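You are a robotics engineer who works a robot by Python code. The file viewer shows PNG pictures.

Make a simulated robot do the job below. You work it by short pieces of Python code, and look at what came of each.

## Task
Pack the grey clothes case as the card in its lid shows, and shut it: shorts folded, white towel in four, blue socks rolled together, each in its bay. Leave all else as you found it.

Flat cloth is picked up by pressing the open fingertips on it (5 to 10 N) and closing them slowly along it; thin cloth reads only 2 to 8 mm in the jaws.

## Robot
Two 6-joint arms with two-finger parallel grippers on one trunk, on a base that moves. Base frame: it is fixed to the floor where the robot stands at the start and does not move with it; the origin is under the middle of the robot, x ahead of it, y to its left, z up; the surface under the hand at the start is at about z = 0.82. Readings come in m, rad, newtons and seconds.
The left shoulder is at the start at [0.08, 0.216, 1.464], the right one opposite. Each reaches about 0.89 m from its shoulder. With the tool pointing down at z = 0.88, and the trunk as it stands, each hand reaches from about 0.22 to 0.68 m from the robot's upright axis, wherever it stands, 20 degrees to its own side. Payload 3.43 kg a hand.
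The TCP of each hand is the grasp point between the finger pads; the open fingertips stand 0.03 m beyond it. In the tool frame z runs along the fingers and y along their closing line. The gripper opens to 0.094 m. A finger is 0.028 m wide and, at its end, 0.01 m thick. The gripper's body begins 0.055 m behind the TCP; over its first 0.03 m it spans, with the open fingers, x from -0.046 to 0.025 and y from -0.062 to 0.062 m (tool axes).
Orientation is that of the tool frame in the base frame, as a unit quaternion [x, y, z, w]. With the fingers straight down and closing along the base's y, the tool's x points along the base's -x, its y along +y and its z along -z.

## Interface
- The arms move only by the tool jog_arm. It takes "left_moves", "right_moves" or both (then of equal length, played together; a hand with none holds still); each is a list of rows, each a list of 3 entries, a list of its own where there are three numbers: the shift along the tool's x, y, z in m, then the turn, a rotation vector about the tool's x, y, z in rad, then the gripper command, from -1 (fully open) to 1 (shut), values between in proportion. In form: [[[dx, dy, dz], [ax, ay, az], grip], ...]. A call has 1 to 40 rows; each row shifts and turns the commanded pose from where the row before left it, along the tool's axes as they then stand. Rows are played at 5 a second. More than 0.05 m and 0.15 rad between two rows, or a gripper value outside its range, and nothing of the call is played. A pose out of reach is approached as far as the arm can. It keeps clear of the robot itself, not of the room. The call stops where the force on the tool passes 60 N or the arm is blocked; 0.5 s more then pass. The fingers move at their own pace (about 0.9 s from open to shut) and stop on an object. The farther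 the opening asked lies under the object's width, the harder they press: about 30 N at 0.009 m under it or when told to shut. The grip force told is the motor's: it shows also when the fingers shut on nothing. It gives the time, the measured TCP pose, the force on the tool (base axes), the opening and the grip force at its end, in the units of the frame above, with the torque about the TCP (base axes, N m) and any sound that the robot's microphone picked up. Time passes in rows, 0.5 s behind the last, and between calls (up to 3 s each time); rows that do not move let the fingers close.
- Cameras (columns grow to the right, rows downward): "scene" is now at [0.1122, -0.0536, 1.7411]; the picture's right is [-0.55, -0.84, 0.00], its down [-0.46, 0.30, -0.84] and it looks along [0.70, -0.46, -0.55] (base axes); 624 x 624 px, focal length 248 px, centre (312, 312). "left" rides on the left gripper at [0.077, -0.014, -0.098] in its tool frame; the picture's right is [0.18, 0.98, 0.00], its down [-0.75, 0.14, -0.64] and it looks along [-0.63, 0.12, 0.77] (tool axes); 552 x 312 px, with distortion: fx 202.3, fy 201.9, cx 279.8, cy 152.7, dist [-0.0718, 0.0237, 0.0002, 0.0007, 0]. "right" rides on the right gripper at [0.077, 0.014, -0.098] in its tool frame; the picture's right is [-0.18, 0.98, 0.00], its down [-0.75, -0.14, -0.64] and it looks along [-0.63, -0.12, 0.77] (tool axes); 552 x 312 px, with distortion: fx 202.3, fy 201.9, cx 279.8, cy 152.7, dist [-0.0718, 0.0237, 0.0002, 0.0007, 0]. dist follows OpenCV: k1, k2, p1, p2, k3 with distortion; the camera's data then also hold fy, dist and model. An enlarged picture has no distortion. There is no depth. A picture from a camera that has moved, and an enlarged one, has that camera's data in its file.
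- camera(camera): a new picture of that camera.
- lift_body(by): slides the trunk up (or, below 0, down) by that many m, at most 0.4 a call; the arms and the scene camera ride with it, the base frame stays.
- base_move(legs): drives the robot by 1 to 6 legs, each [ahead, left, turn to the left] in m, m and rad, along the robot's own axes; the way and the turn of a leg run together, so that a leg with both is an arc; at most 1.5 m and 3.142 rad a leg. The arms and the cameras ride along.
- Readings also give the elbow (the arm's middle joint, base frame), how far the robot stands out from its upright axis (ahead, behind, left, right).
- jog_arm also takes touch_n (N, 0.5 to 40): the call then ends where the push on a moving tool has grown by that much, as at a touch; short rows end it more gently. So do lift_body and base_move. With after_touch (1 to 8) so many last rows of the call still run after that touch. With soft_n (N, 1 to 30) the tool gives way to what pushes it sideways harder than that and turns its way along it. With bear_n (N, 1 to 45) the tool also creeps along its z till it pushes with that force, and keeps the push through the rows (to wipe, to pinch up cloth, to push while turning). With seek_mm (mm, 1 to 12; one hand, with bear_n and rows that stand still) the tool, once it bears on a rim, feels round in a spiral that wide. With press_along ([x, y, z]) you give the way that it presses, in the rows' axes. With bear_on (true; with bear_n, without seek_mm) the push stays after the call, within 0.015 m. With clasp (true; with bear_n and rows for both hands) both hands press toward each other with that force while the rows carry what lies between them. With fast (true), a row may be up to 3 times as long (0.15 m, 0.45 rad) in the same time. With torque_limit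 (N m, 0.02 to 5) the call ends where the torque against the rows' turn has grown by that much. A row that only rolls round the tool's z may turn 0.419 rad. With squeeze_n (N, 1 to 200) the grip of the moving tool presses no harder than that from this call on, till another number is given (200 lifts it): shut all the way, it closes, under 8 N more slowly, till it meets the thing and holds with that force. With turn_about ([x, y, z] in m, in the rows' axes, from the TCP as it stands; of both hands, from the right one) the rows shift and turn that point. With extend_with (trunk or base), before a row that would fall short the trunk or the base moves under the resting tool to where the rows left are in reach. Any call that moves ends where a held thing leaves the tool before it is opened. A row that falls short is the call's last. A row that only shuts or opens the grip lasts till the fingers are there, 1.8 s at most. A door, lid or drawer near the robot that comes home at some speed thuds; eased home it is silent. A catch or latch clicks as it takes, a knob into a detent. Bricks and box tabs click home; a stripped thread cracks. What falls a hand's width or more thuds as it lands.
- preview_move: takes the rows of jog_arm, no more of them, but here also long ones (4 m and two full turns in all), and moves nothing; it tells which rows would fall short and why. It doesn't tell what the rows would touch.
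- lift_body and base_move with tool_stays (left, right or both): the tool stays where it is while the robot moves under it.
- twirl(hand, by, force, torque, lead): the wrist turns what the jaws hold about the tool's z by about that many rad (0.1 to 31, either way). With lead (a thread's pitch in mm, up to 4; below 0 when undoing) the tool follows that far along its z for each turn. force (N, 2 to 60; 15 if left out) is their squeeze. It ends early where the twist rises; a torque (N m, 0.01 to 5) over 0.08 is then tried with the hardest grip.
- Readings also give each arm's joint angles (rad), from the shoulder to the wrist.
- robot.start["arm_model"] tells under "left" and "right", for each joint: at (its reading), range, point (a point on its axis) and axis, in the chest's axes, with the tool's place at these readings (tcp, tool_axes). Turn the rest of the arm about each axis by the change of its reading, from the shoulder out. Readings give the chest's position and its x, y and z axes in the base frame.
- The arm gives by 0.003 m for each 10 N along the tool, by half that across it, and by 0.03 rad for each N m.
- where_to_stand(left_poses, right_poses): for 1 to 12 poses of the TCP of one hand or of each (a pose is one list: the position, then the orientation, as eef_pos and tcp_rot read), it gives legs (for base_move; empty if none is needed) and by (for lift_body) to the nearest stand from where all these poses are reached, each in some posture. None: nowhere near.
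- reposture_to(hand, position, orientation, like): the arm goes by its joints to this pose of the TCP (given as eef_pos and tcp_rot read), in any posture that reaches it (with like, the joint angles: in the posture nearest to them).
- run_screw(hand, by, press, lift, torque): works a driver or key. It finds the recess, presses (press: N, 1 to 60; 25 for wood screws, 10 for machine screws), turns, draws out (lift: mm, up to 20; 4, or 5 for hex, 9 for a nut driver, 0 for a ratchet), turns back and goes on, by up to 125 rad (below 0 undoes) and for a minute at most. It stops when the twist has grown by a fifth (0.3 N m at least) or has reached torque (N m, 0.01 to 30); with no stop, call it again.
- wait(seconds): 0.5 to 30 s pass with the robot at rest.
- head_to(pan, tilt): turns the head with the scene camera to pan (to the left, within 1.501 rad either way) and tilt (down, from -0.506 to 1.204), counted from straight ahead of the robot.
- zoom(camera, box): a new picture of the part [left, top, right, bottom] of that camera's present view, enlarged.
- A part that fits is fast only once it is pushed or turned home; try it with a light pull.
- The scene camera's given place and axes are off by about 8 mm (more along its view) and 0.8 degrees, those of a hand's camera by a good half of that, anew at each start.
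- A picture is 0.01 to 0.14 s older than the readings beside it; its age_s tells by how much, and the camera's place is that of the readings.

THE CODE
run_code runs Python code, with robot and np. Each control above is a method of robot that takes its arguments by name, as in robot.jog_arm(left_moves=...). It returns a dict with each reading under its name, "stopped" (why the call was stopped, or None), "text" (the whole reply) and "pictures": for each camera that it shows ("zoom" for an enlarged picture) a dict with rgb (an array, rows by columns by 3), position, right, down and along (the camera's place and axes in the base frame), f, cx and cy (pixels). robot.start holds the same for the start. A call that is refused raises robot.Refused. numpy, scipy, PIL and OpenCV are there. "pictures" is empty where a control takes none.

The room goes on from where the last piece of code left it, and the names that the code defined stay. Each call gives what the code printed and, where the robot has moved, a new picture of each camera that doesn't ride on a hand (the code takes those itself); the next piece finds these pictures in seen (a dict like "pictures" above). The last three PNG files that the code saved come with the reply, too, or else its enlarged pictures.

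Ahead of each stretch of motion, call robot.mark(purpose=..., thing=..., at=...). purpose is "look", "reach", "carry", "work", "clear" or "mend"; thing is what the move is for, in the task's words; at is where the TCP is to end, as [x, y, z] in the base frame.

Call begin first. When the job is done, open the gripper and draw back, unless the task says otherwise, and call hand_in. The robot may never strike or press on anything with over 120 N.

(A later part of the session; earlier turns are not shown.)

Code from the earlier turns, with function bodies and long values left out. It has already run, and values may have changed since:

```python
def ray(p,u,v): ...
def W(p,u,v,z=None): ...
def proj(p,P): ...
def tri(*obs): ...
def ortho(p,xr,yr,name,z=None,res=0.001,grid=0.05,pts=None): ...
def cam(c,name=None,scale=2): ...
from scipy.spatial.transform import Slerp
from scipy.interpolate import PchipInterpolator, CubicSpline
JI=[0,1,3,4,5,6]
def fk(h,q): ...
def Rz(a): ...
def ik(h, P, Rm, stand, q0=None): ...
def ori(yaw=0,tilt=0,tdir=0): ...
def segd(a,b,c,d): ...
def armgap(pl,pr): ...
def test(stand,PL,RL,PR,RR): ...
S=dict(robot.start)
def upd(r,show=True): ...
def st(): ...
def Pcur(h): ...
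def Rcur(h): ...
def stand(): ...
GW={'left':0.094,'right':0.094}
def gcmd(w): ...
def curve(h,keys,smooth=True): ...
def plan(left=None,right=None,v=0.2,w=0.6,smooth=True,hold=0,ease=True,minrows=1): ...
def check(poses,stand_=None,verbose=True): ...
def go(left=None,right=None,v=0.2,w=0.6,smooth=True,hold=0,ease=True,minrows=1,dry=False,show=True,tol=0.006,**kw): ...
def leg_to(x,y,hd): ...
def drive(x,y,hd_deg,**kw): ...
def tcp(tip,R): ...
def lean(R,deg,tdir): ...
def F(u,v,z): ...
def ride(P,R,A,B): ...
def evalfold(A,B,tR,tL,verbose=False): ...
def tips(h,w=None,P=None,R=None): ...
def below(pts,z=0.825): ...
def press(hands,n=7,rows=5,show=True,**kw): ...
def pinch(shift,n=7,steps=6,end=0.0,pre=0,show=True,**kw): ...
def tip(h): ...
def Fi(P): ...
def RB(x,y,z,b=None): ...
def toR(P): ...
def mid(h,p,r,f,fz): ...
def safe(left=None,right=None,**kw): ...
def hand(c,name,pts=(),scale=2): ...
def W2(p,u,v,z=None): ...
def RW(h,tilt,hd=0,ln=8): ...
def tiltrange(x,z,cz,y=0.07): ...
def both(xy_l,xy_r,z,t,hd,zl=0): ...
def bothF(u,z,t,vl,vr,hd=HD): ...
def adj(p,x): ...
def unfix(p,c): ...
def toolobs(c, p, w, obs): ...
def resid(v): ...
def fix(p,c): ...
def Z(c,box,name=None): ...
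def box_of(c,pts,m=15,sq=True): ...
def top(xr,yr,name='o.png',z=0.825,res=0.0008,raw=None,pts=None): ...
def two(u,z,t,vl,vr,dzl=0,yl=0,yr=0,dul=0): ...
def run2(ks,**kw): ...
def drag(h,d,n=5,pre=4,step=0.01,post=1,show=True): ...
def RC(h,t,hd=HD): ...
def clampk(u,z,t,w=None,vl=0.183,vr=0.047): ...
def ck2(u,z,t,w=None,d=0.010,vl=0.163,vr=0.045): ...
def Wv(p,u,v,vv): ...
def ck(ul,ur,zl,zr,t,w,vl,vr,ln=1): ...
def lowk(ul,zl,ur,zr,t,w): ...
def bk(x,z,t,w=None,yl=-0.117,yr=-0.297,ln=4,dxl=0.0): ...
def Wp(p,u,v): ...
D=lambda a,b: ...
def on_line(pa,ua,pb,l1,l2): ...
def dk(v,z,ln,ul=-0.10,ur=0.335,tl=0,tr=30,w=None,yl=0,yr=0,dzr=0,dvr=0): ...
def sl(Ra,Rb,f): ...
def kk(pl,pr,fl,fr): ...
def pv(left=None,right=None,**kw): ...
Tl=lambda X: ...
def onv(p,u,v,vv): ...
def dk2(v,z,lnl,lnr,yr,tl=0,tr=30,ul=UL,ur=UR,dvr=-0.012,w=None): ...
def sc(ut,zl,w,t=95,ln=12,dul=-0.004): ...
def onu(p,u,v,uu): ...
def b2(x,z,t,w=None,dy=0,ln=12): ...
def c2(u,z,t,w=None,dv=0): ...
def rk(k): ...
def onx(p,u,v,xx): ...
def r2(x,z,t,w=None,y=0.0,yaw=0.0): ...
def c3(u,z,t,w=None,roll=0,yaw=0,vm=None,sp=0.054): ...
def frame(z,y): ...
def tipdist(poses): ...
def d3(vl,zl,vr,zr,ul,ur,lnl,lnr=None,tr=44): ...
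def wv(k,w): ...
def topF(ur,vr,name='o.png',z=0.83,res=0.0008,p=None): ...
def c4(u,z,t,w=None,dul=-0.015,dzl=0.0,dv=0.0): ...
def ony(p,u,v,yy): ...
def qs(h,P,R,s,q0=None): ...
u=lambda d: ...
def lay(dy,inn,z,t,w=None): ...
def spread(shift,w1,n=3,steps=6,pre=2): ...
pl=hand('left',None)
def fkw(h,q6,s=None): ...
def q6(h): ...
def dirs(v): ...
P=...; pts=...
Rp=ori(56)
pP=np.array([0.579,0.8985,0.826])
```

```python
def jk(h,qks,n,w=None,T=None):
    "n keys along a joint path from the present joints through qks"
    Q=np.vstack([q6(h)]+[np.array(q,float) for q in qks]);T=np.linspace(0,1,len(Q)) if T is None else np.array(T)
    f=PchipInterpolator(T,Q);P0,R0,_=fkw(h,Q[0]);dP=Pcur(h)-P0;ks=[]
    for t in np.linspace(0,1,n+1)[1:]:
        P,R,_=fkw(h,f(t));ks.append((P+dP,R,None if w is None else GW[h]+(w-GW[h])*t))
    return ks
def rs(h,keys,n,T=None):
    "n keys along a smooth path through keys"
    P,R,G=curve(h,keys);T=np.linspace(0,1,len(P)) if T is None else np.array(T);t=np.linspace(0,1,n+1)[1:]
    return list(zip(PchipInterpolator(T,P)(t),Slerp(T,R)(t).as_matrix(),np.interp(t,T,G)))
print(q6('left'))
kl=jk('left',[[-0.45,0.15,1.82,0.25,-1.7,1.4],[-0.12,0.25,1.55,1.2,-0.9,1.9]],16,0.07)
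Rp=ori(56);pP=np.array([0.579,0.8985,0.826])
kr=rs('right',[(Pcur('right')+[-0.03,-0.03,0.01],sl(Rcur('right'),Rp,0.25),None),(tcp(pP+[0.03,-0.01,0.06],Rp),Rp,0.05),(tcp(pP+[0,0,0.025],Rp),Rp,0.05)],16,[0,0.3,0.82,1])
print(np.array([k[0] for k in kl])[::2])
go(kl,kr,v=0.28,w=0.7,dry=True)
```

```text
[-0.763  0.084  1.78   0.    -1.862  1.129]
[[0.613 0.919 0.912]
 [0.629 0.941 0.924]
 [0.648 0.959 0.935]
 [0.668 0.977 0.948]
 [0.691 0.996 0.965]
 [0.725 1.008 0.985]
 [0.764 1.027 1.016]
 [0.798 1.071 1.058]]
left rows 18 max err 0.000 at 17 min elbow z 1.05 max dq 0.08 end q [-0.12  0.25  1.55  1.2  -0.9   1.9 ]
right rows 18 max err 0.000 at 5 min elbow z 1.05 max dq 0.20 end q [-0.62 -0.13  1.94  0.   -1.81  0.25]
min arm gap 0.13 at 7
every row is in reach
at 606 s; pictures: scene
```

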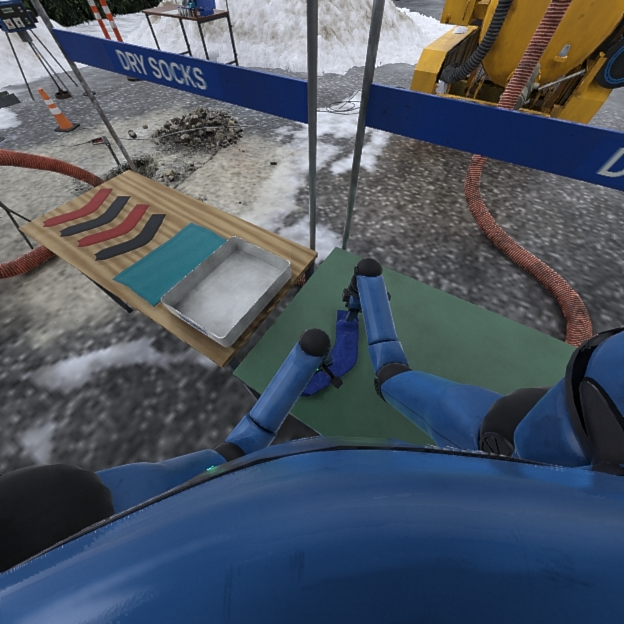

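```python
kl=jk('left',[[-0.33,0.13,1.84,0.2,-1.7,1.3],[-0.1,0.25,1.55,1.2,-0.9,1.9]],16,0.07,T=[0,0.36,1])
kr=rs('right',[(Pcur('right')+[-0.015,-0.04,0.012],sl(Rcur('right'),Rp,0.3),None),(tcp(pP+[0.04,-0.03,0.06],Rp),Rp,0.05),(tcp(pP+[0,0,0.025],Rp),Rp,0.05)],16,[0,0.36,0.85,1])
out,poses=plan(kl,kr,v=0.28,w=0.7);print(check(poses))
if check(poses,verbose=False)[1]>0.19:
    robot.mark(purpose='reach',thing='blue socks',at=tcp(pP,Rp).tolist())
    safe(kl,kr,v=0.28,w=0.7)
    pr=hand('right','hr.png',pts=[pP+0.025*u(146),pP-0.025*u(146)])
    ortho(pr,(0.46,0.80),(0.76,1.02),'b.png',z=0.826,res=0.0005,pts=[pP+0.025*u(146),pP-0.025*u(146)])
```

```text
left rows 19 max err 0.000 at 2 min elbow z 1.05 max dq 0.10 end q [-0.1   0.25  1.55  1.2  -0.9   1.9 ]
right rows 19 max err 0.000 at 8 min elbow z 1.05 max dq 0.15 end q [-0.62 -0.13  1.94  0.   -1.81  0.25]
min arm gap 0.18 at 0
({'left': 2.859352600329578e-09, 'right': 2.6518863693549896e-07}, np.float64(0.17750676505035873))
at 606 s; pictures: none, as the robot has not moved
```

```python
robot.mark(purpose='reach',thing='blue socks',at=tcp(pP,Rp).tolist())
safe(kl,kr,v=0.28,w=0.7)
pr=hand('right','hr.png',pts=[pP+0.025*u(146),pP-0.025*u(146)])
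ortho(pr,(0.46,0.80),(0.76,1.02),'b.png',z=0.826,res=0.0005,pts=[pP+0.025*u(146),pP-0.025*u(146)]);
```

```text
t 610.3 stopped: None | base [0.2876, 0.7398, 0.616] chest z 1.4121
  left [0.805 1.119 1.079] z-axis [ 0.94 -0.31 -0.14] F [-2.1, -1.8, 0.2] w 0.0707 gf 0.1 q [-0.1   0.25  1.55  1.2  -0.9   1.9 ]
  right [0.579 0.899 0.881] z-axis [-0. -0. -1.] F [2.0, 1.3, 1.0] w 0.0499 gf 0.0 q [-0.61 -0.13  1.94  0.   -1.81  0.24]
at 610 s; pictures: scene, hr.png, b.png
```

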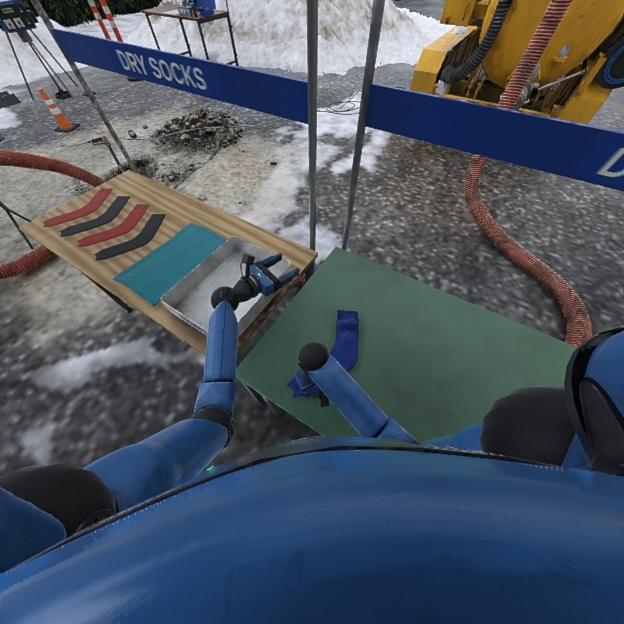

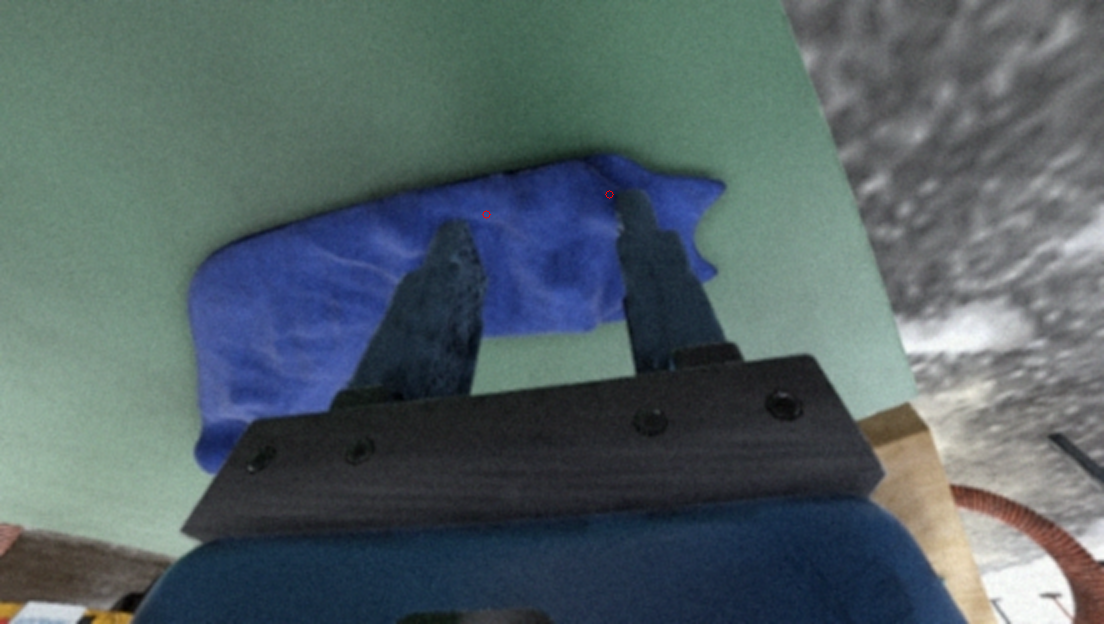

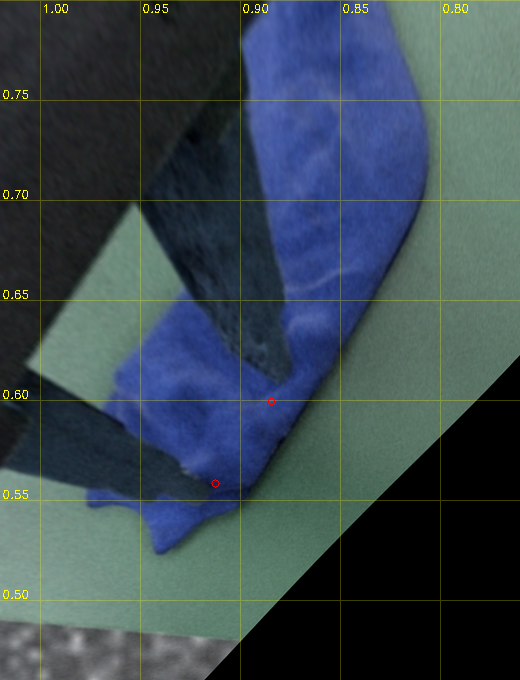

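```python
pP2=pP+0.005*u(-34)+0.001*u(56);pP2[2]=0.8295
safe(right=[(tcp(pP2,Rp),Rp,0.05)],v=0.06)
pinch({'right':0.019*u(-34)},8,8,pre=4)
pr=hand('right','hr.png');b=Z('right',[200,50,360,170],'b.png')
c=Z('scene',box_of('scene',[[0.5,0.82,0.82],[0.7,1.0,0.82],[0.5,1.0,0.82],[0.7,0.82,0.82]],2),'c.png')
```

```text
t 611.4 stopped: None | base [0.2877, 0.7398, 0.616] chest z 1.4121
  left [0.805 1.119 1.079] z-axis [ 0.94 -0.31 -0.14] F [-2.1, -1.8, 0.1] w 0.0707 gf 0.1 q [-0.1   0.25  1.55  1.2  -0.91  1.9 ]
  right [0.584 0.896 0.86 ] z-axis [ 0. -0. -1.] F [1.2, 2.9, 1.2] w 0.0499 gf 0.1 q [-0.6  -0.14  1.88 -0.   -1.74  0.24]
t 615.3 stopped: None | base [0.2876, 0.7398, 0.616] chest z 1.4122
  left [0.804 1.118 1.079] z-axis [ 0.94 -0.31 -0.14] F [-1.9, -1.6, -0.2] w 0.0707 gf 0.1 q [-0.1   0.25  1.55  1.2  -0.91  1.9 ]
  right [0.599 0.887 0.854] z-axis [-0.  0. -1.] F [0.0, 1.6, 10.1] w 0.007 gf 13.2 q [-0.53 -0.15  1.87  0.   -1.72  0.17]
at 615 s; pictures: scene, hr.png, b.png, c.png
```

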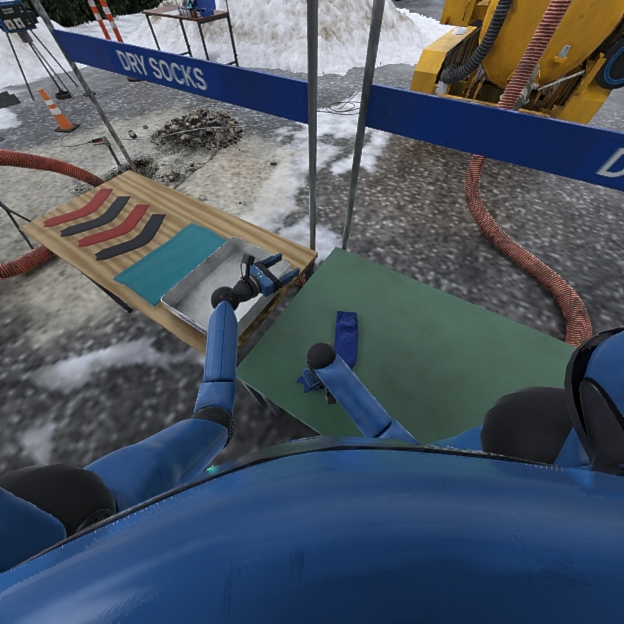

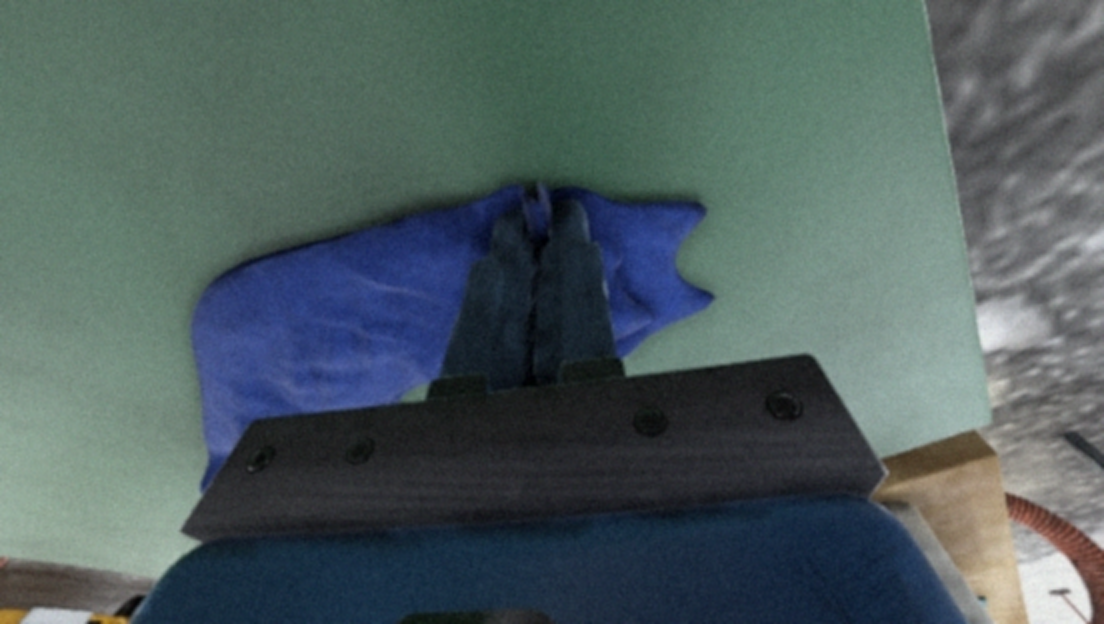

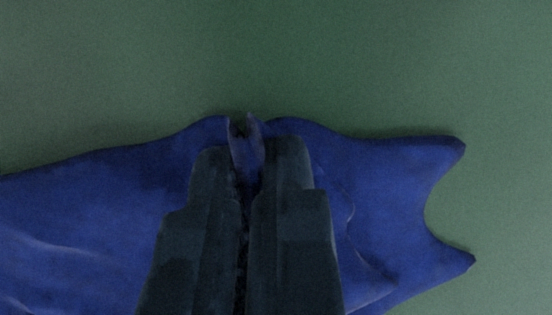

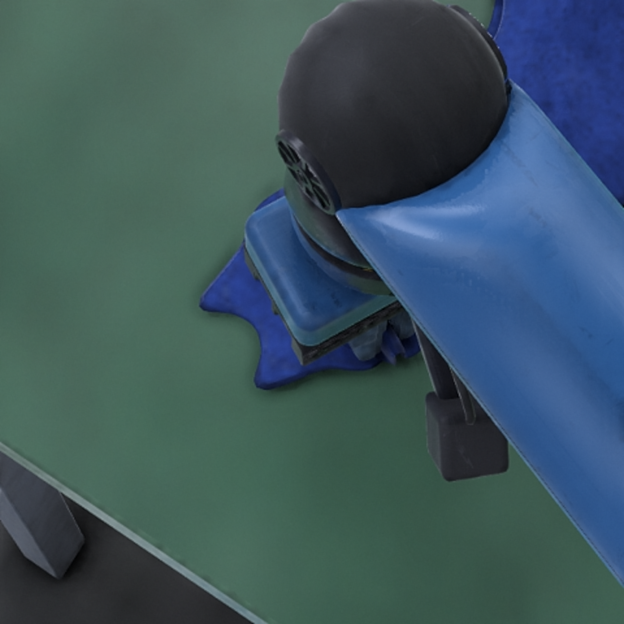

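```python
QA=np.array([-0.6,0.64,np.pi/2-0.64+0.08,2.75,-0.31,2.9])
PA,RA,ptsA=fkw('left',QA);print('A',PA,dirs(RA[:,2]),dirs(RA[:,0]))
RBh=np.stack([RA[:,2],-RA[:,1],RA[:,0]],1);tB=PA+RA@np.array([0.004,0,0.047]);PB=tcp(tB,RBh)
qB,e,_=ik('right',PB,RBh,stand(),S['right_joint angles']);qB=qB[JI];print(tB,qB,e)
q0r=q6('right');print(q0r)
R1=ori(58,8,40);q1r=ik('right',tcp([0.625,0.875,0.915],R1),R1,stand(),S['right_joint angles']);print(q1r[0][JI],q1r[1])
q1r=q1r[0][JI]
R2=ori(78,28,35);q2r=ik('right',tcp([0.76,0.87,1.07],R2),R2,stand(),S['right_joint angles']);print(q2r[0][JI],q2r[1]);q2r=q2r[0][JI]
kr=jk('right',[q1r,q2r,qB],20,T=[0,0.2,0.5,1])
for k in kr: print((k[0]+0.03*k[1][:,2]).round(3),dirs(k[1][:,2]),dirs(k[1][:,0]))
```

```text
A [0.984 0.95  1.206] (-6.2, 20.9) (59.1, -47.5)
[1.029 0.948 1.22 ] [ 0.211  0.762  1.671  0.416 -1.776 -2.528] 6.773752486533858e-12
[-0.534 -0.147  1.866  0.003 -1.717  0.173]
[-0.489 -0.187  2.186 -0.058 -1.87   0.072] 1.2812936888552936e-10
[-0.181  0.033  2.438 -0.095 -1.989 -0.625] 4.038407719684251e-09
[0.602 0.881 0.847] (37.5, -88.2) (-123.9, -1.7)
[0.608 0.878 0.871] (37.9, -86.1) (-123.5, -3.7)
[0.616 0.876 0.895] (39.2, -83.9) (-122.8, -5.8)
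[0.623 0.874 0.915] (40.0, -82.0) (-121.8, -7.6)
[0.635 0.874 0.936] (41.0, -79.7) (-120.3, -9.8)
[0.655 0.875 0.963] (41.4, -76.5) (-117.8, -12.6)
[0.679 0.876 0.992] (40.6, -72.7) (-114.3, -15.7)
[0.706 0.874 1.021] (38.9, -68.8) (-109.8, -18.3)
[0.733 0.872 1.048] (36.9, -65.1) (-104.4, -19.9)
[0.758 0.869 1.07 ] (35.0, -62.0) (-98.4, -20.1)
[0.781 0.87  1.087] (33.9, -59.5) (-91.9, -19.0)
[0.805 0.872 1.103] (33.8, -57.5) (-84.6, -16.9)
[0.829 0.877 1.117] (34.5, -55.8) (-76.7, -13.8)
[0.855 0.884 1.131] (35.9, -54.4) (-68.3, -9.9)
[0.882 0.892 1.144] (38.1, -53.2) (-59.2, -5.5)
[0.91  0.902 1.157] (41.0, -52.2) (-49.7, -0.5)
[0.939 0.913 1.171] (44.7, -51.3) (-39.5, 4.6)
[0.969 0.924 1.186] (49.0, -50.3) (-28.8, 10.0)
[0.998 0.936 1.202] (53.9, -49.1) (-17.7, 15.4)
[1.027 0.947 1.22 ] (59.1, -47.5) (-6.2, 20.9)
at 615 s; pictures: none, as the robot has not moved
```

```python
robot.mark(purpose='carry',thing='blue socks',at=PB.tolist())
kl=jk('left',[[-0.15,0.33,1.42,1.9,-0.6,2.35]],6)
safe(kl,kr[:6],v=0.12,w=0.7)
pr=hand('right','hr.png')
c=Z('scene',box_of('scene',[[0.55,0.78,0.82],[0.95,1.0,0.82],[0.55,1.0,0.97],[0.95,0.78,0.82]],2),'c.png')
```

```text
t 617.8 stopped: None | base [0.2877, 0.7398, 0.616] chest z 1.4121
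  left [0.84  1.149 1.168] z-axis [ 0.94 -0.12  0.33] F [-1.9, -0.5, -0.9] w 0.0707 gf 0.0 q [-0.15  0.33  1.42  1.91 -0.6   2.34]
  right [0.65  0.869 0.988] z-axis [ 0.18  0.15 -0.97] F [1.0, 2.5, -2.5] w 0.007 gf 12.3 q [-0.41 -0.16  2.3  -0.08 -1.91 -0.08]
at 618 s; pictures: scene, hr.png, c.png
```

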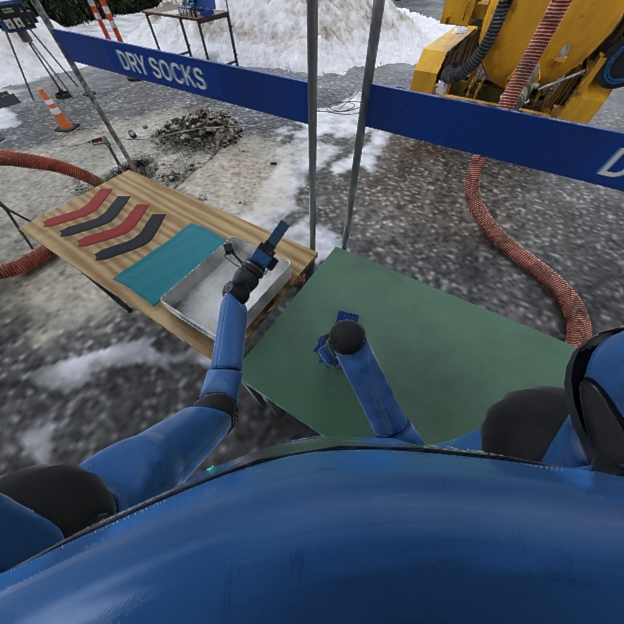

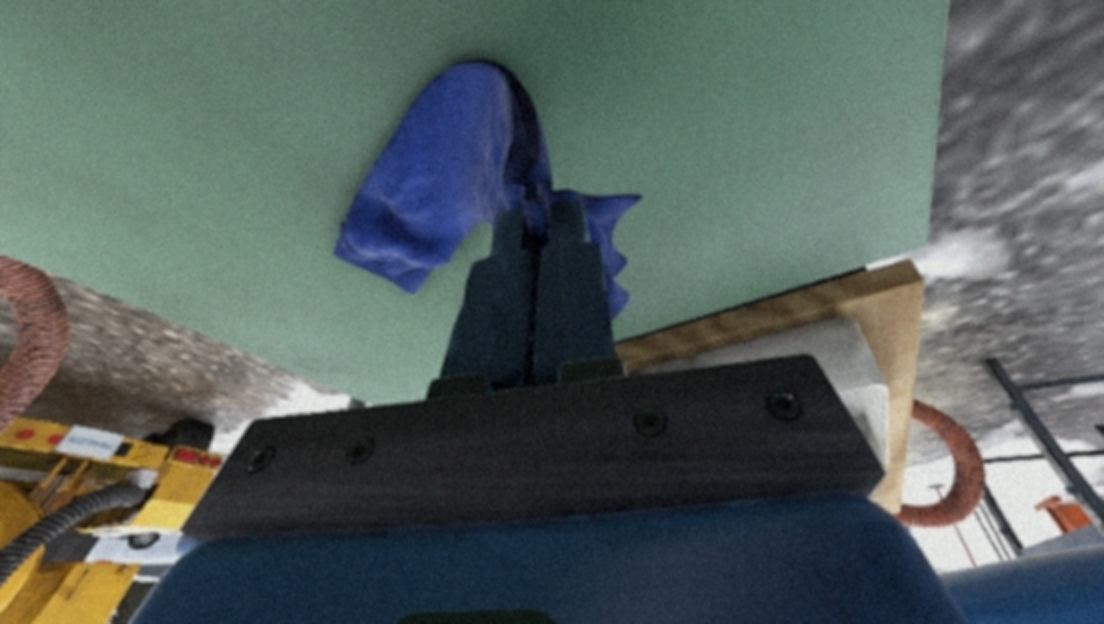

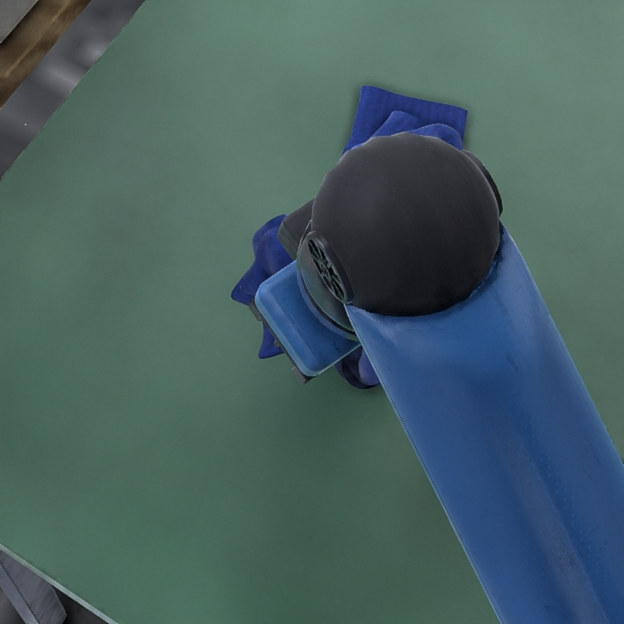

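```python
def q7(q): 
    x=np.zeros(7);x[JI]=q;return x
for d in (0,0.04,0.08,0.12,0.14):
    q,e,_=ik('left',PA-d*RA[:,2],RA,stand(),q7(QA));print(d,q[JI],round(e,4))
qW=ik('left',PA-0.125*RA[:,2],RA,stand(),q7(QA))[0][JI]
kr2=jk('right',[q2r,qB],16,T=[0,0.28,1])
kl2=jk('left',[[-0.2,0.28,1.45,2.45,-0.4,2.7],[-0.3,0.28,1.45,2.7,-0.3,2.88],qW],16,T=[0,0.4,0.65,1])
print(np.c_[np.array([k[0] for k in kl2]),np.array([k[0] for k in kr2])][1::2])
go(kl2,kr2,v=0.15,w=0.55,dry=True)
```

```text
0 [-0.6    0.64   1.012  2.749 -0.309  2.901] 0.0
0.04 [-0.591  0.509  1.191  2.654 -0.269  3.001] 0.0
0.08 [-0.587  0.391  1.328  2.655 -0.255  3.002] 0.0027
0.12 [-0.58   0.28   1.445  2.657 -0.254  3.002] 0.0045
0.14 [-0.575  0.226  1.497  2.658 -0.258  3.002] 0.0052
[[0.831 1.161 1.175 0.695 0.867 1.043]
 [0.826 1.168 1.178 0.737 0.862 1.087]
 [0.825 1.17  1.178 0.78  0.863 1.122]
 [0.83  1.166 1.177 0.823 0.867 1.151]
 [0.841 1.143 1.173 0.869 0.876 1.176]
 [0.854 1.1   1.169 0.918 0.89  1.199]
 [0.864 1.039 1.164 0.968 0.908 1.22 ]
 [0.867 0.962 1.159 1.017 0.931 1.241]]
left rows 26 max err 0.000 at 22 min elbow z 1.07 max dq 0.06 end q [-0.58  0.26  1.46  2.66 -0.26  3.  ]
right rows 26 max err 0.000 at 3 min elbow z 1.05 max dq 0.11 end q [ 0.21  0.76  1.68  0.42 -1.78 -2.53]
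min arm gap 0.17 at 24
every row is in reach
at 618 s; pictures: scene
```

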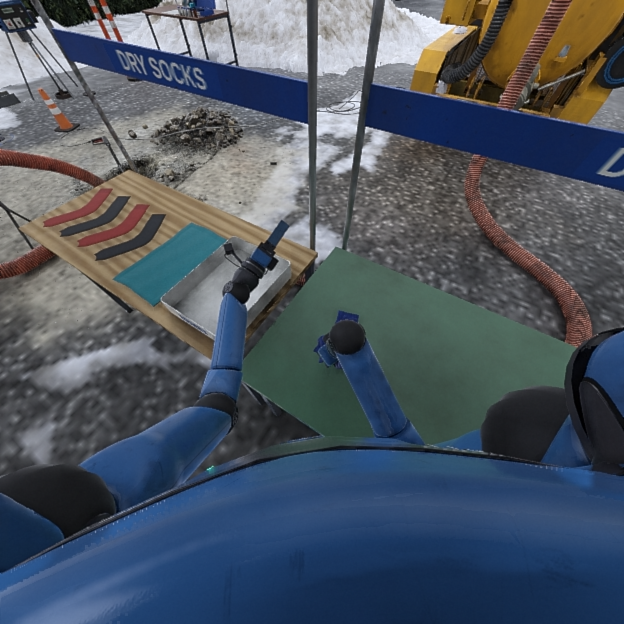

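```python
qW=np.array([-0.585,0.25,1.47,2.72,-0.28,2.88])
kl2=jk('left',[[-0.2,0.28,1.45,2.45,-0.4,2.7],[-0.3,0.27,1.46,2.68,-0.3,2.86],qW],16,T=[0,0.4,0.65,1])
safe(kl2,kr2,v=0.15,w=0.55,hold=3)
def around(c,r,name,cam='scene'):
    c=np.array(c);r=np.ones(3)*r
    return Z(cam,box_of(cam,[c+r*np.array([a,b,d]) for a in(-1,1) for b in(-1,1) for d in(-1,1)],1),name)
pl=hand('left','hl.png');pr=hand('right','hr.png')
ps=around(tB+[-0.03,0,-0.13],[0.1,0.1,0.2],'c.png')
```

```text
t 623.5 stopped: None | base [0.2876, 0.7398, 0.616] chest z 1.4121
  left [0.859 0.958 1.161] z-axis [ 0.92 -0.09  0.39] F [-2.1, -0.1, 1.6] w 0.0707 gf 0.0 q [-0.58  0.25  1.47  2.71 -0.28  2.88]
  right [1.016 0.932 1.241] z-axis [ 0.35  0.58 -0.74] F [1.3, 0.6, -2.6] w 0.0067 gf 11.5 q [ 0.2   0.76  1.68  0.41 -1.78 -2.53]
at 625 s; pictures: scene, hl.png, hr.png, c.png
```

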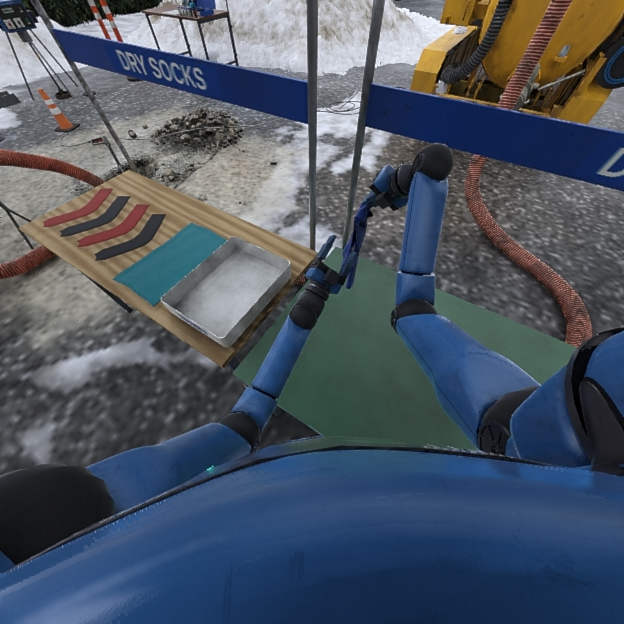

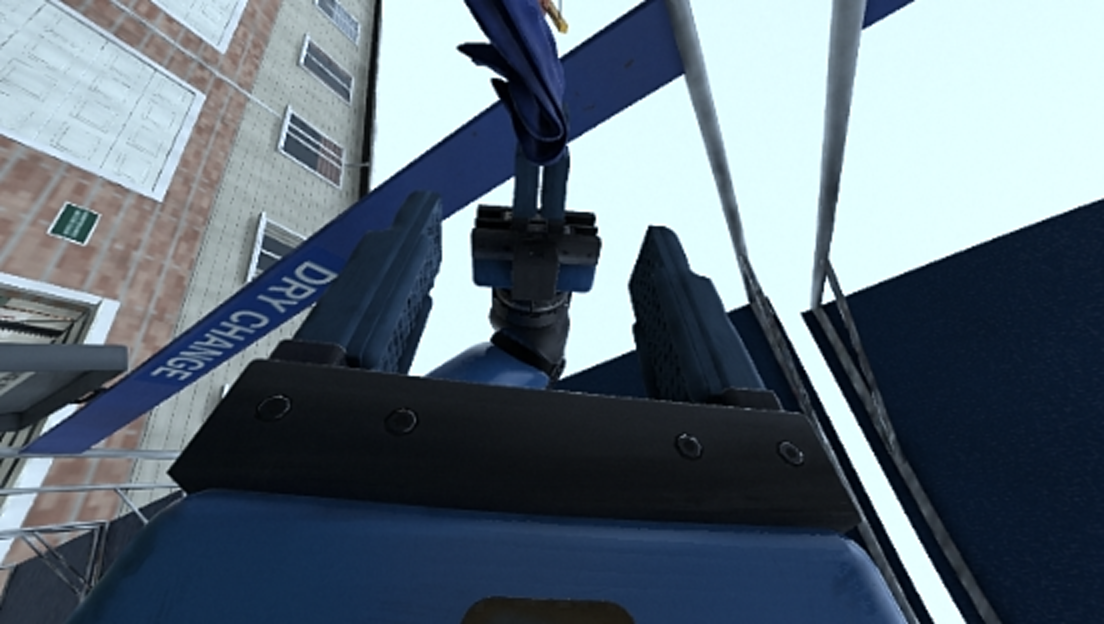

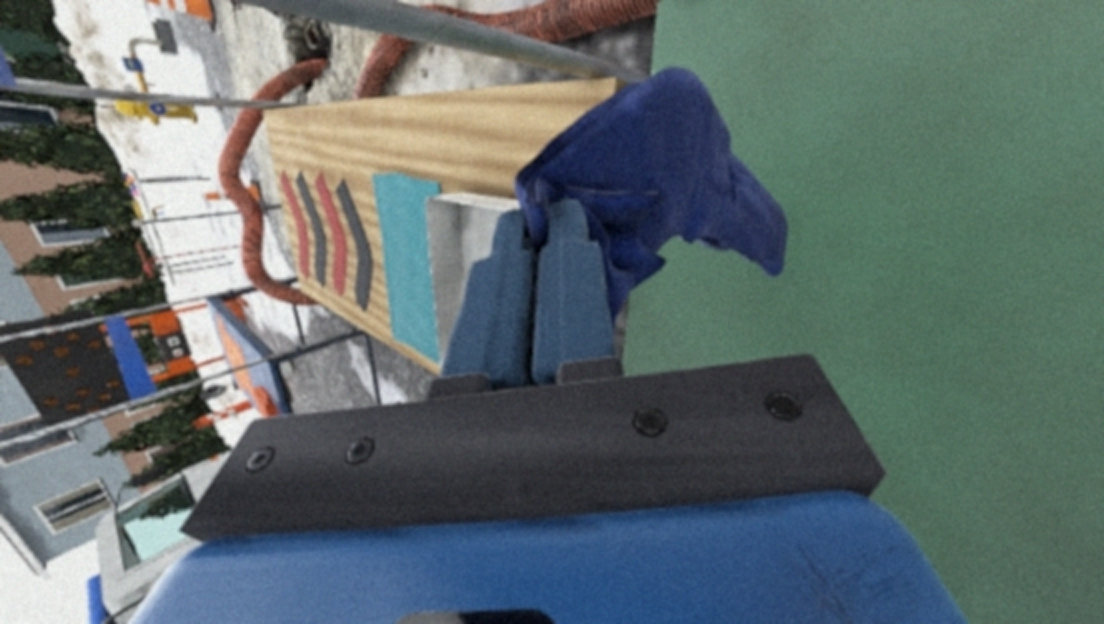

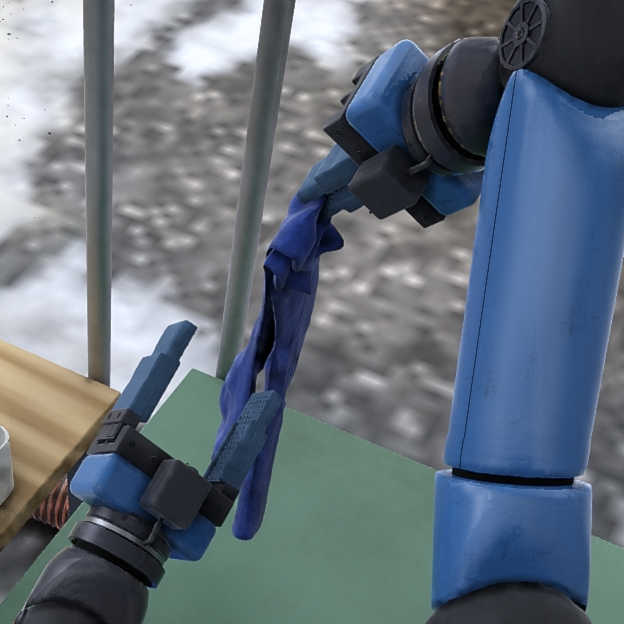

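```python
a=Z('left',[205,0,325,110],'a.png')
ps2=around(tB+[-0.03,0,-0.03],0.06,'c.png')
b=Z('right',[240,20,410,170],'b.png')
```

```text
at 625 s; pictures: a.png, c.png, b.png
```

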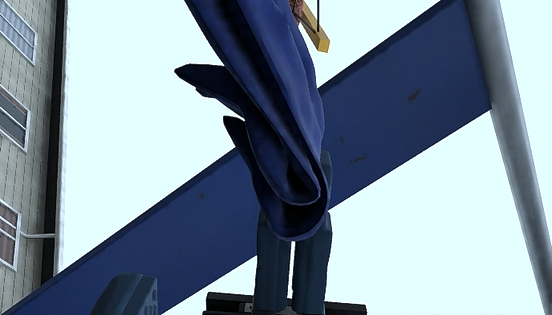

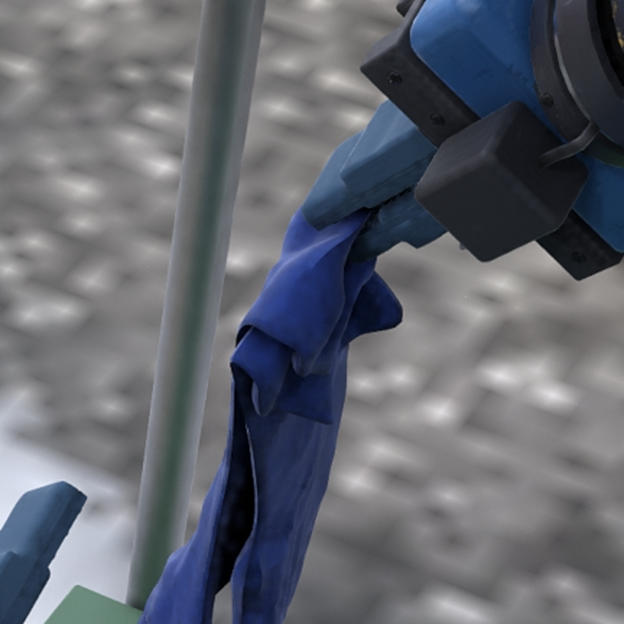

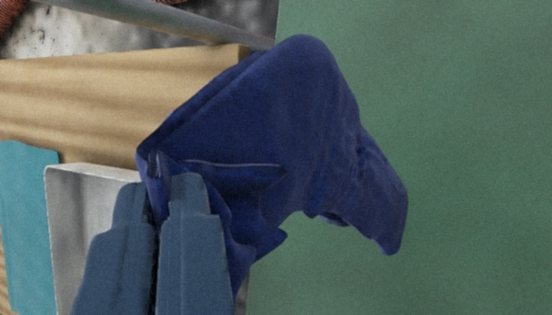

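```python
toA=lambda X:(RA.T@(X-PA))
for nm,o in [('upper apex',((a,296,240),(ps2,246,327))),('lower apex',((a,300,204),(ps2,236,361))),('upper corner',((a,262,208),(ps2,295,352))),('upper tip',((a,226,119),(ps2,305,376))),('lower corner',((a,250,140),(ps2,262,415))),('prong in',((a,200,93),(ps2,331,423))),('prong out',((a,176,70),(ps2,402,318)))]:
    X,e=tri(*o);print(nm,X,'inA',toA(X),np.round(e,4))
print('B tip',toA(tip('right')))
for Xn,pp in (('B tip',tip('right')),): print(proj(a,pp),proj(ps2,pp))
print(proj(ps,np.array(tips('left'))))
```

```text
upper apex [0.962 0.951 1.206] inA [-0.008  0.004 -0.021] [0.005 0.005]
lower apex [0.964 0.956 1.193] inA [ 0.006  0.    -0.024] [0.002 0.002]
upper corner [0.974 0.94  1.194] inA [-0.001 -0.014 -0.012] [0.002 0.002]
upper tip [0.996 0.941 1.17 ] inA [ 0.025 -0.03  -0.   ] [0.001 0.001]
lower corner [0.974 0.95  1.168] inA [ 0.024 -0.021 -0.023] [0.001 0.001]
prong in [0.998 0.934 1.156] inA [ 0.032 -0.044 -0.003] [0.004 0.004]
prong out [1.043 0.921 1.168] inA [ 0.032 -0.053  0.045] [0.002 0.002]
B tip [0.005 0.001 0.044]
[304.02  154.341] [340.175 195.462]
[[260.667 384.508]
 [187.067 323.716]]
at 625 s; pictures: none, as the robot has not moved
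```

```python
PA2=PA+RA@np.array([0.003,-0.002,-0.006])
P0,R0_,_=fkw('left',q6('left'));dP=Pcur('left')-P0
qa2=ik('left',PA2-dP,RA,stand(),q7(QA))[0][JI];print(qa2)
kl=jk('left',[qa2],8)
for k in kl: print(toA(k[0]+0.03*k[1][:,2]))
robot.mark(purpose='reach',thing='blue socks',at=PA2.tolist())
safe(kl,v=0.09,hold=1)
print(toA(tip('left')),toA(tip('right')))
pl=hand('left','hl.png');b=Z('right',[200,50,400,200],'b.png')
ps2=around(tB+[-0.04,0,-0.03],0.07,'c.png')
```

```text
[-0.598  0.629  1.017  2.752 -0.316  2.898]
[-0.002 -0.004 -0.087]
[ 0.    -0.005 -0.07 ]
[ 0.003 -0.005 -0.054]
[ 0.004 -0.005 -0.038]
[ 0.005 -0.005 -0.022]
[ 0.005 -0.005 -0.007]
[ 0.004 -0.003  0.009]
[ 0.003 -0.002  0.024]
t 626.8 stopped: None | base [0.2877, 0.7398, 0.616] chest z 1.4121
  left [0.981 0.951 1.201] z-axis [ 0.93 -0.1   0.36] F [-3.2, 0.8, -0.1] w 0.0707 gf 0.0 q [-0.6   0.63  1.01  2.77 -0.32  2.88]
  right [1.017 0.932 1.24 ] z-axis [ 0.35  0.58 -0.74] F [0.8, 0.8, -0.4] w 0.0067 gf 11.4 q [ 0.21  0.76  1.67  0.41 -1.78 -2.53]
[ 0.003 -0.002  0.025] [0.005 0.001 0.045]
at 627 s; pictures: scene, hl.png, b.png, c.png
```

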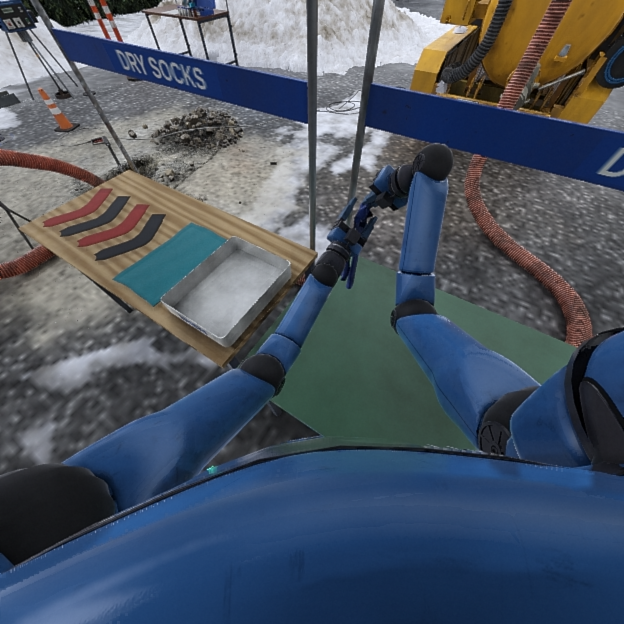

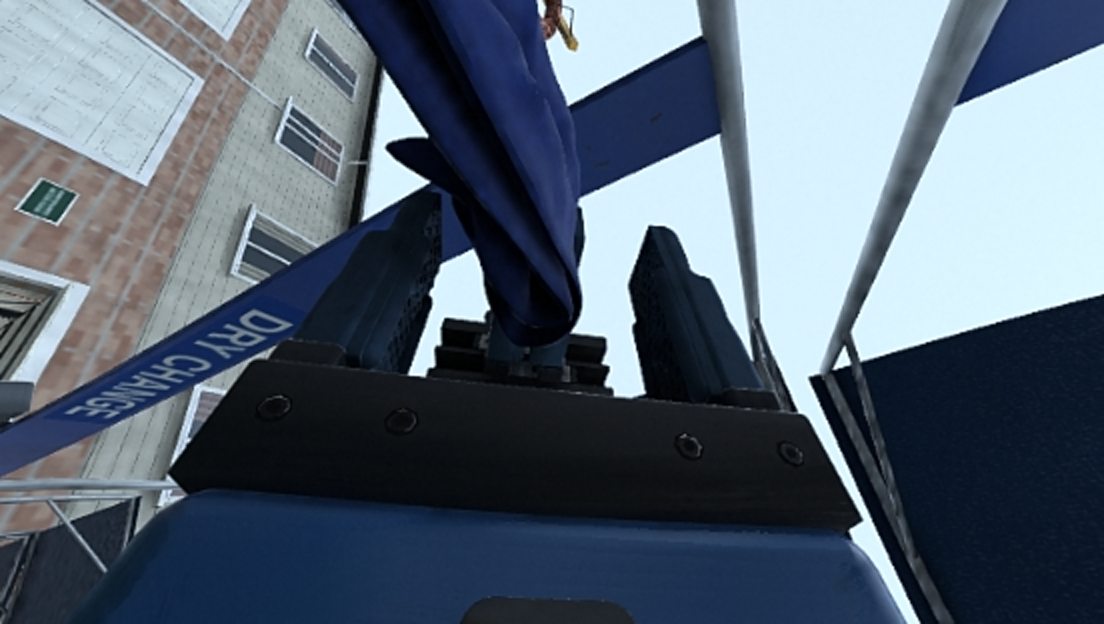

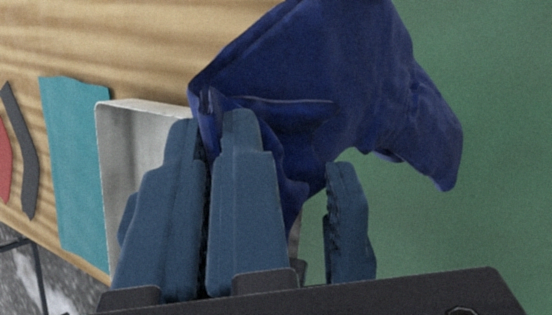

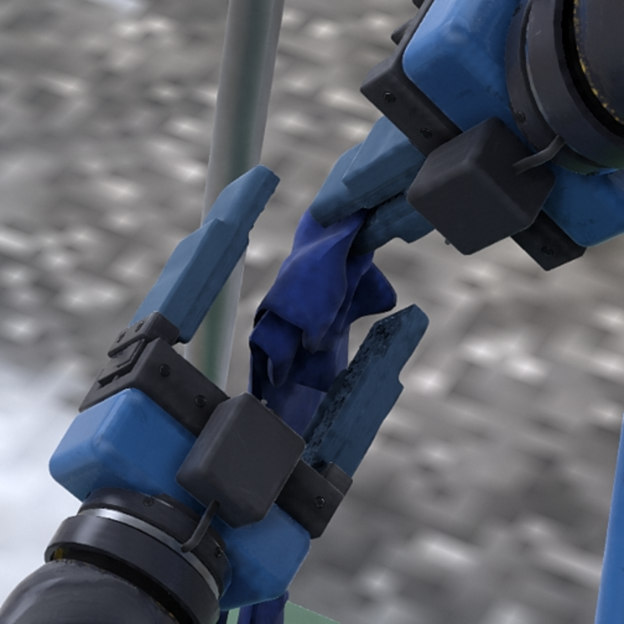

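```python
X,e=tri((pl,548/2,342/2),(ps2,266,309));print(toA(X),e)
X,e=tri((pl,556/2,326/2),(ps2,252,334));print(toA(X),e)
print(proj(ps2,tip('right')),proj(ps2,np.array(tips('left'))))
```

```text
[-0.002  0.004 -0.017] [0.0020812234937374443, 0.0020812234937372747]
[ 0.009  0.003 -0.022] [8.078850868330957e-07, 8.078850867445668e-07]
[343.144 197.183] [[390.493 299.597]
 [260.675 179.62 ]]
at 627 s; pictures: none, as the robot has not moved
```

```python
safe([(Pcur('left')+RA@np.array([0.005,0.001,0.0005]),None,0.045),(None,None,0.0)],v=0.05,hold=3,minrows=5)
pl=hand('left','hl.png');b=Z('right',[200,50,400,200],'b.png')
ps2=around(tB+[-0.04,0,-0.03],0.07,'c.png')
```

```text
t 629.6 stopped: None | base [0.2876, 0.7398, 0.616] chest z 1.4121
  left [0.982 0.955 1.198] z-axis [ 0.93 -0.1   0.36] F [-2.1, -1.1, 1.3] w 0.0093 gf 30.0 q [-0.59  0.64  0.99  2.77 -0.33  2.88]
  right [1.017 0.932 1.241] z-axis [ 0.35  0.58 -0.74] F [1.6, 0.3, -1.2] w 0.0067 gf 12.1 q [ 0.21  0.76  1.67  0.41 -1.78 -2.53]
at 631 s; pictures: scene, hl.png, b.png, c.png
```

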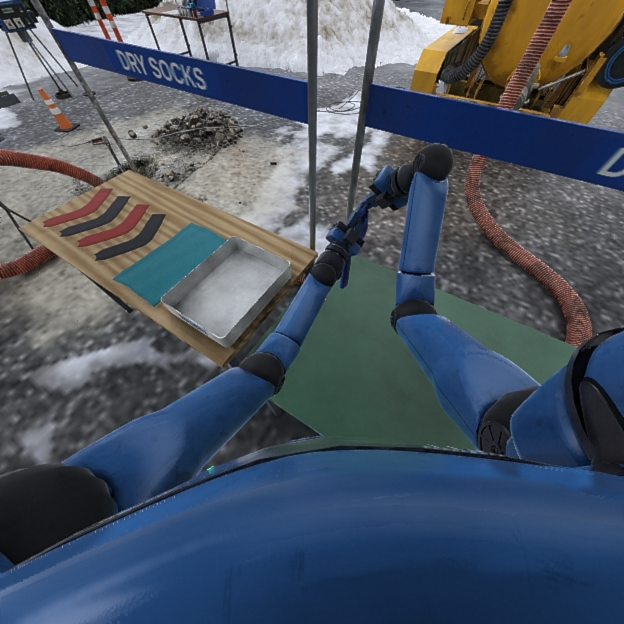

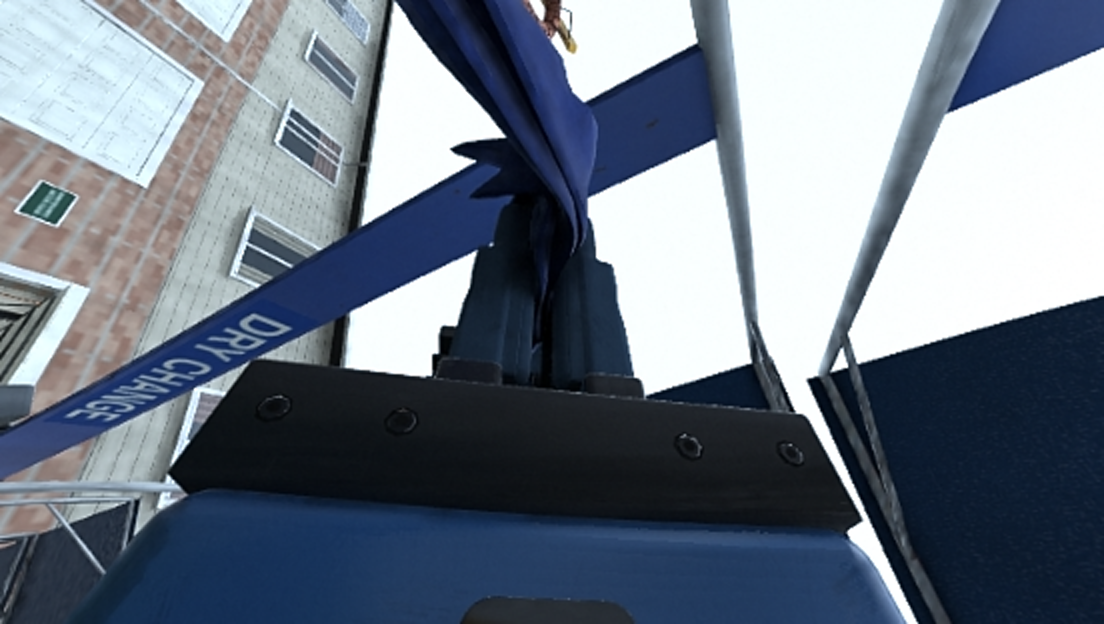

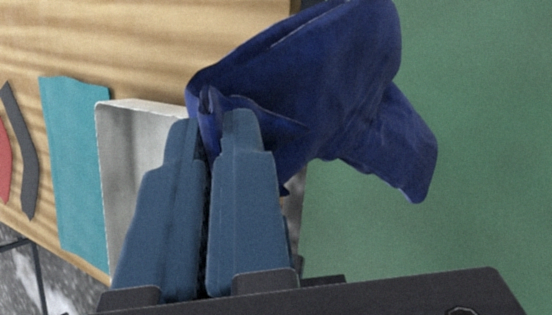

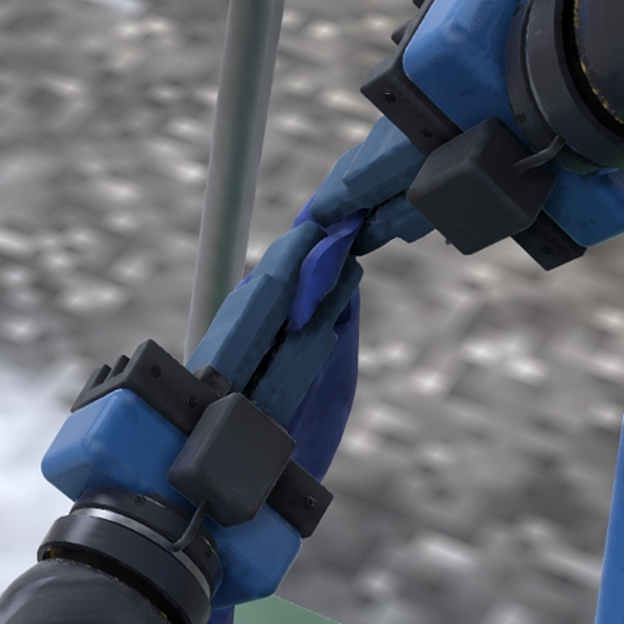

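```python
robot.mark(purpose='clear',thing='blue socks',at=(Pcur('right')-0.12*Rcur('right')[:,2]).tolist())
go(right=[(None,None,0.03)],hold=1)
Rw=lean(Rcur('right'),12,84)
safe(right=[(Pcur('right')-0.035*Rcur('right')[:,2],None,0.045),(Pcur('right')+np.array([-0.035,-0.115,0.02]),Rw,0.085)],v=0.15,hold=1)
pr=hand('right','hr.png');pl=hand('left','hl.png')
ps=around(tB+[-0.03,0,-0.13],[0.1,0.1,0.2],'c.png')
```

```text
t 631.6 stopped: None | base [0.2877, 0.7398, 0.616] chest z 1.4121
  left [0.982 0.955 1.197] z-axis [ 0.93 -0.1   0.36] F [-1.3, -1.3, 1.2] w 0.0093 gf 29.6 q [-0.59  0.64  0.99  2.77 -0.33  2.88]
  right [1.017 0.932 1.241] z-axis [ 0.35  0.58 -0.74] F [0.9, 0.5, 0.2] w 0.0304 gf 0.0 q [ 0.21  0.76  1.67  0.41 -1.78 -2.53]
t 633.6 stopped: None | base [0.2876, 0.7399, 0.616] chest z 1.4121
  left [0.982 0.955 1.198] z-axis [ 0.93 -0.1   0.36] F [-3.4, 0.0, 1.8] w 0.0093 gf 30.2 q [-0.59  0.64  0.99  2.77 -0.33  2.88]
  right [0.981 0.818 1.261] z-axis [ 0.36  0.72 -0.6 ] F [1.7, 0.4, -0.7] w 0.0848 gf 0.1 q [ 0.48  0.6   1.98  0.75 -1.83 -2.49]
at 634 s; pictures: scene, hr.png, hl.png, c.png
```

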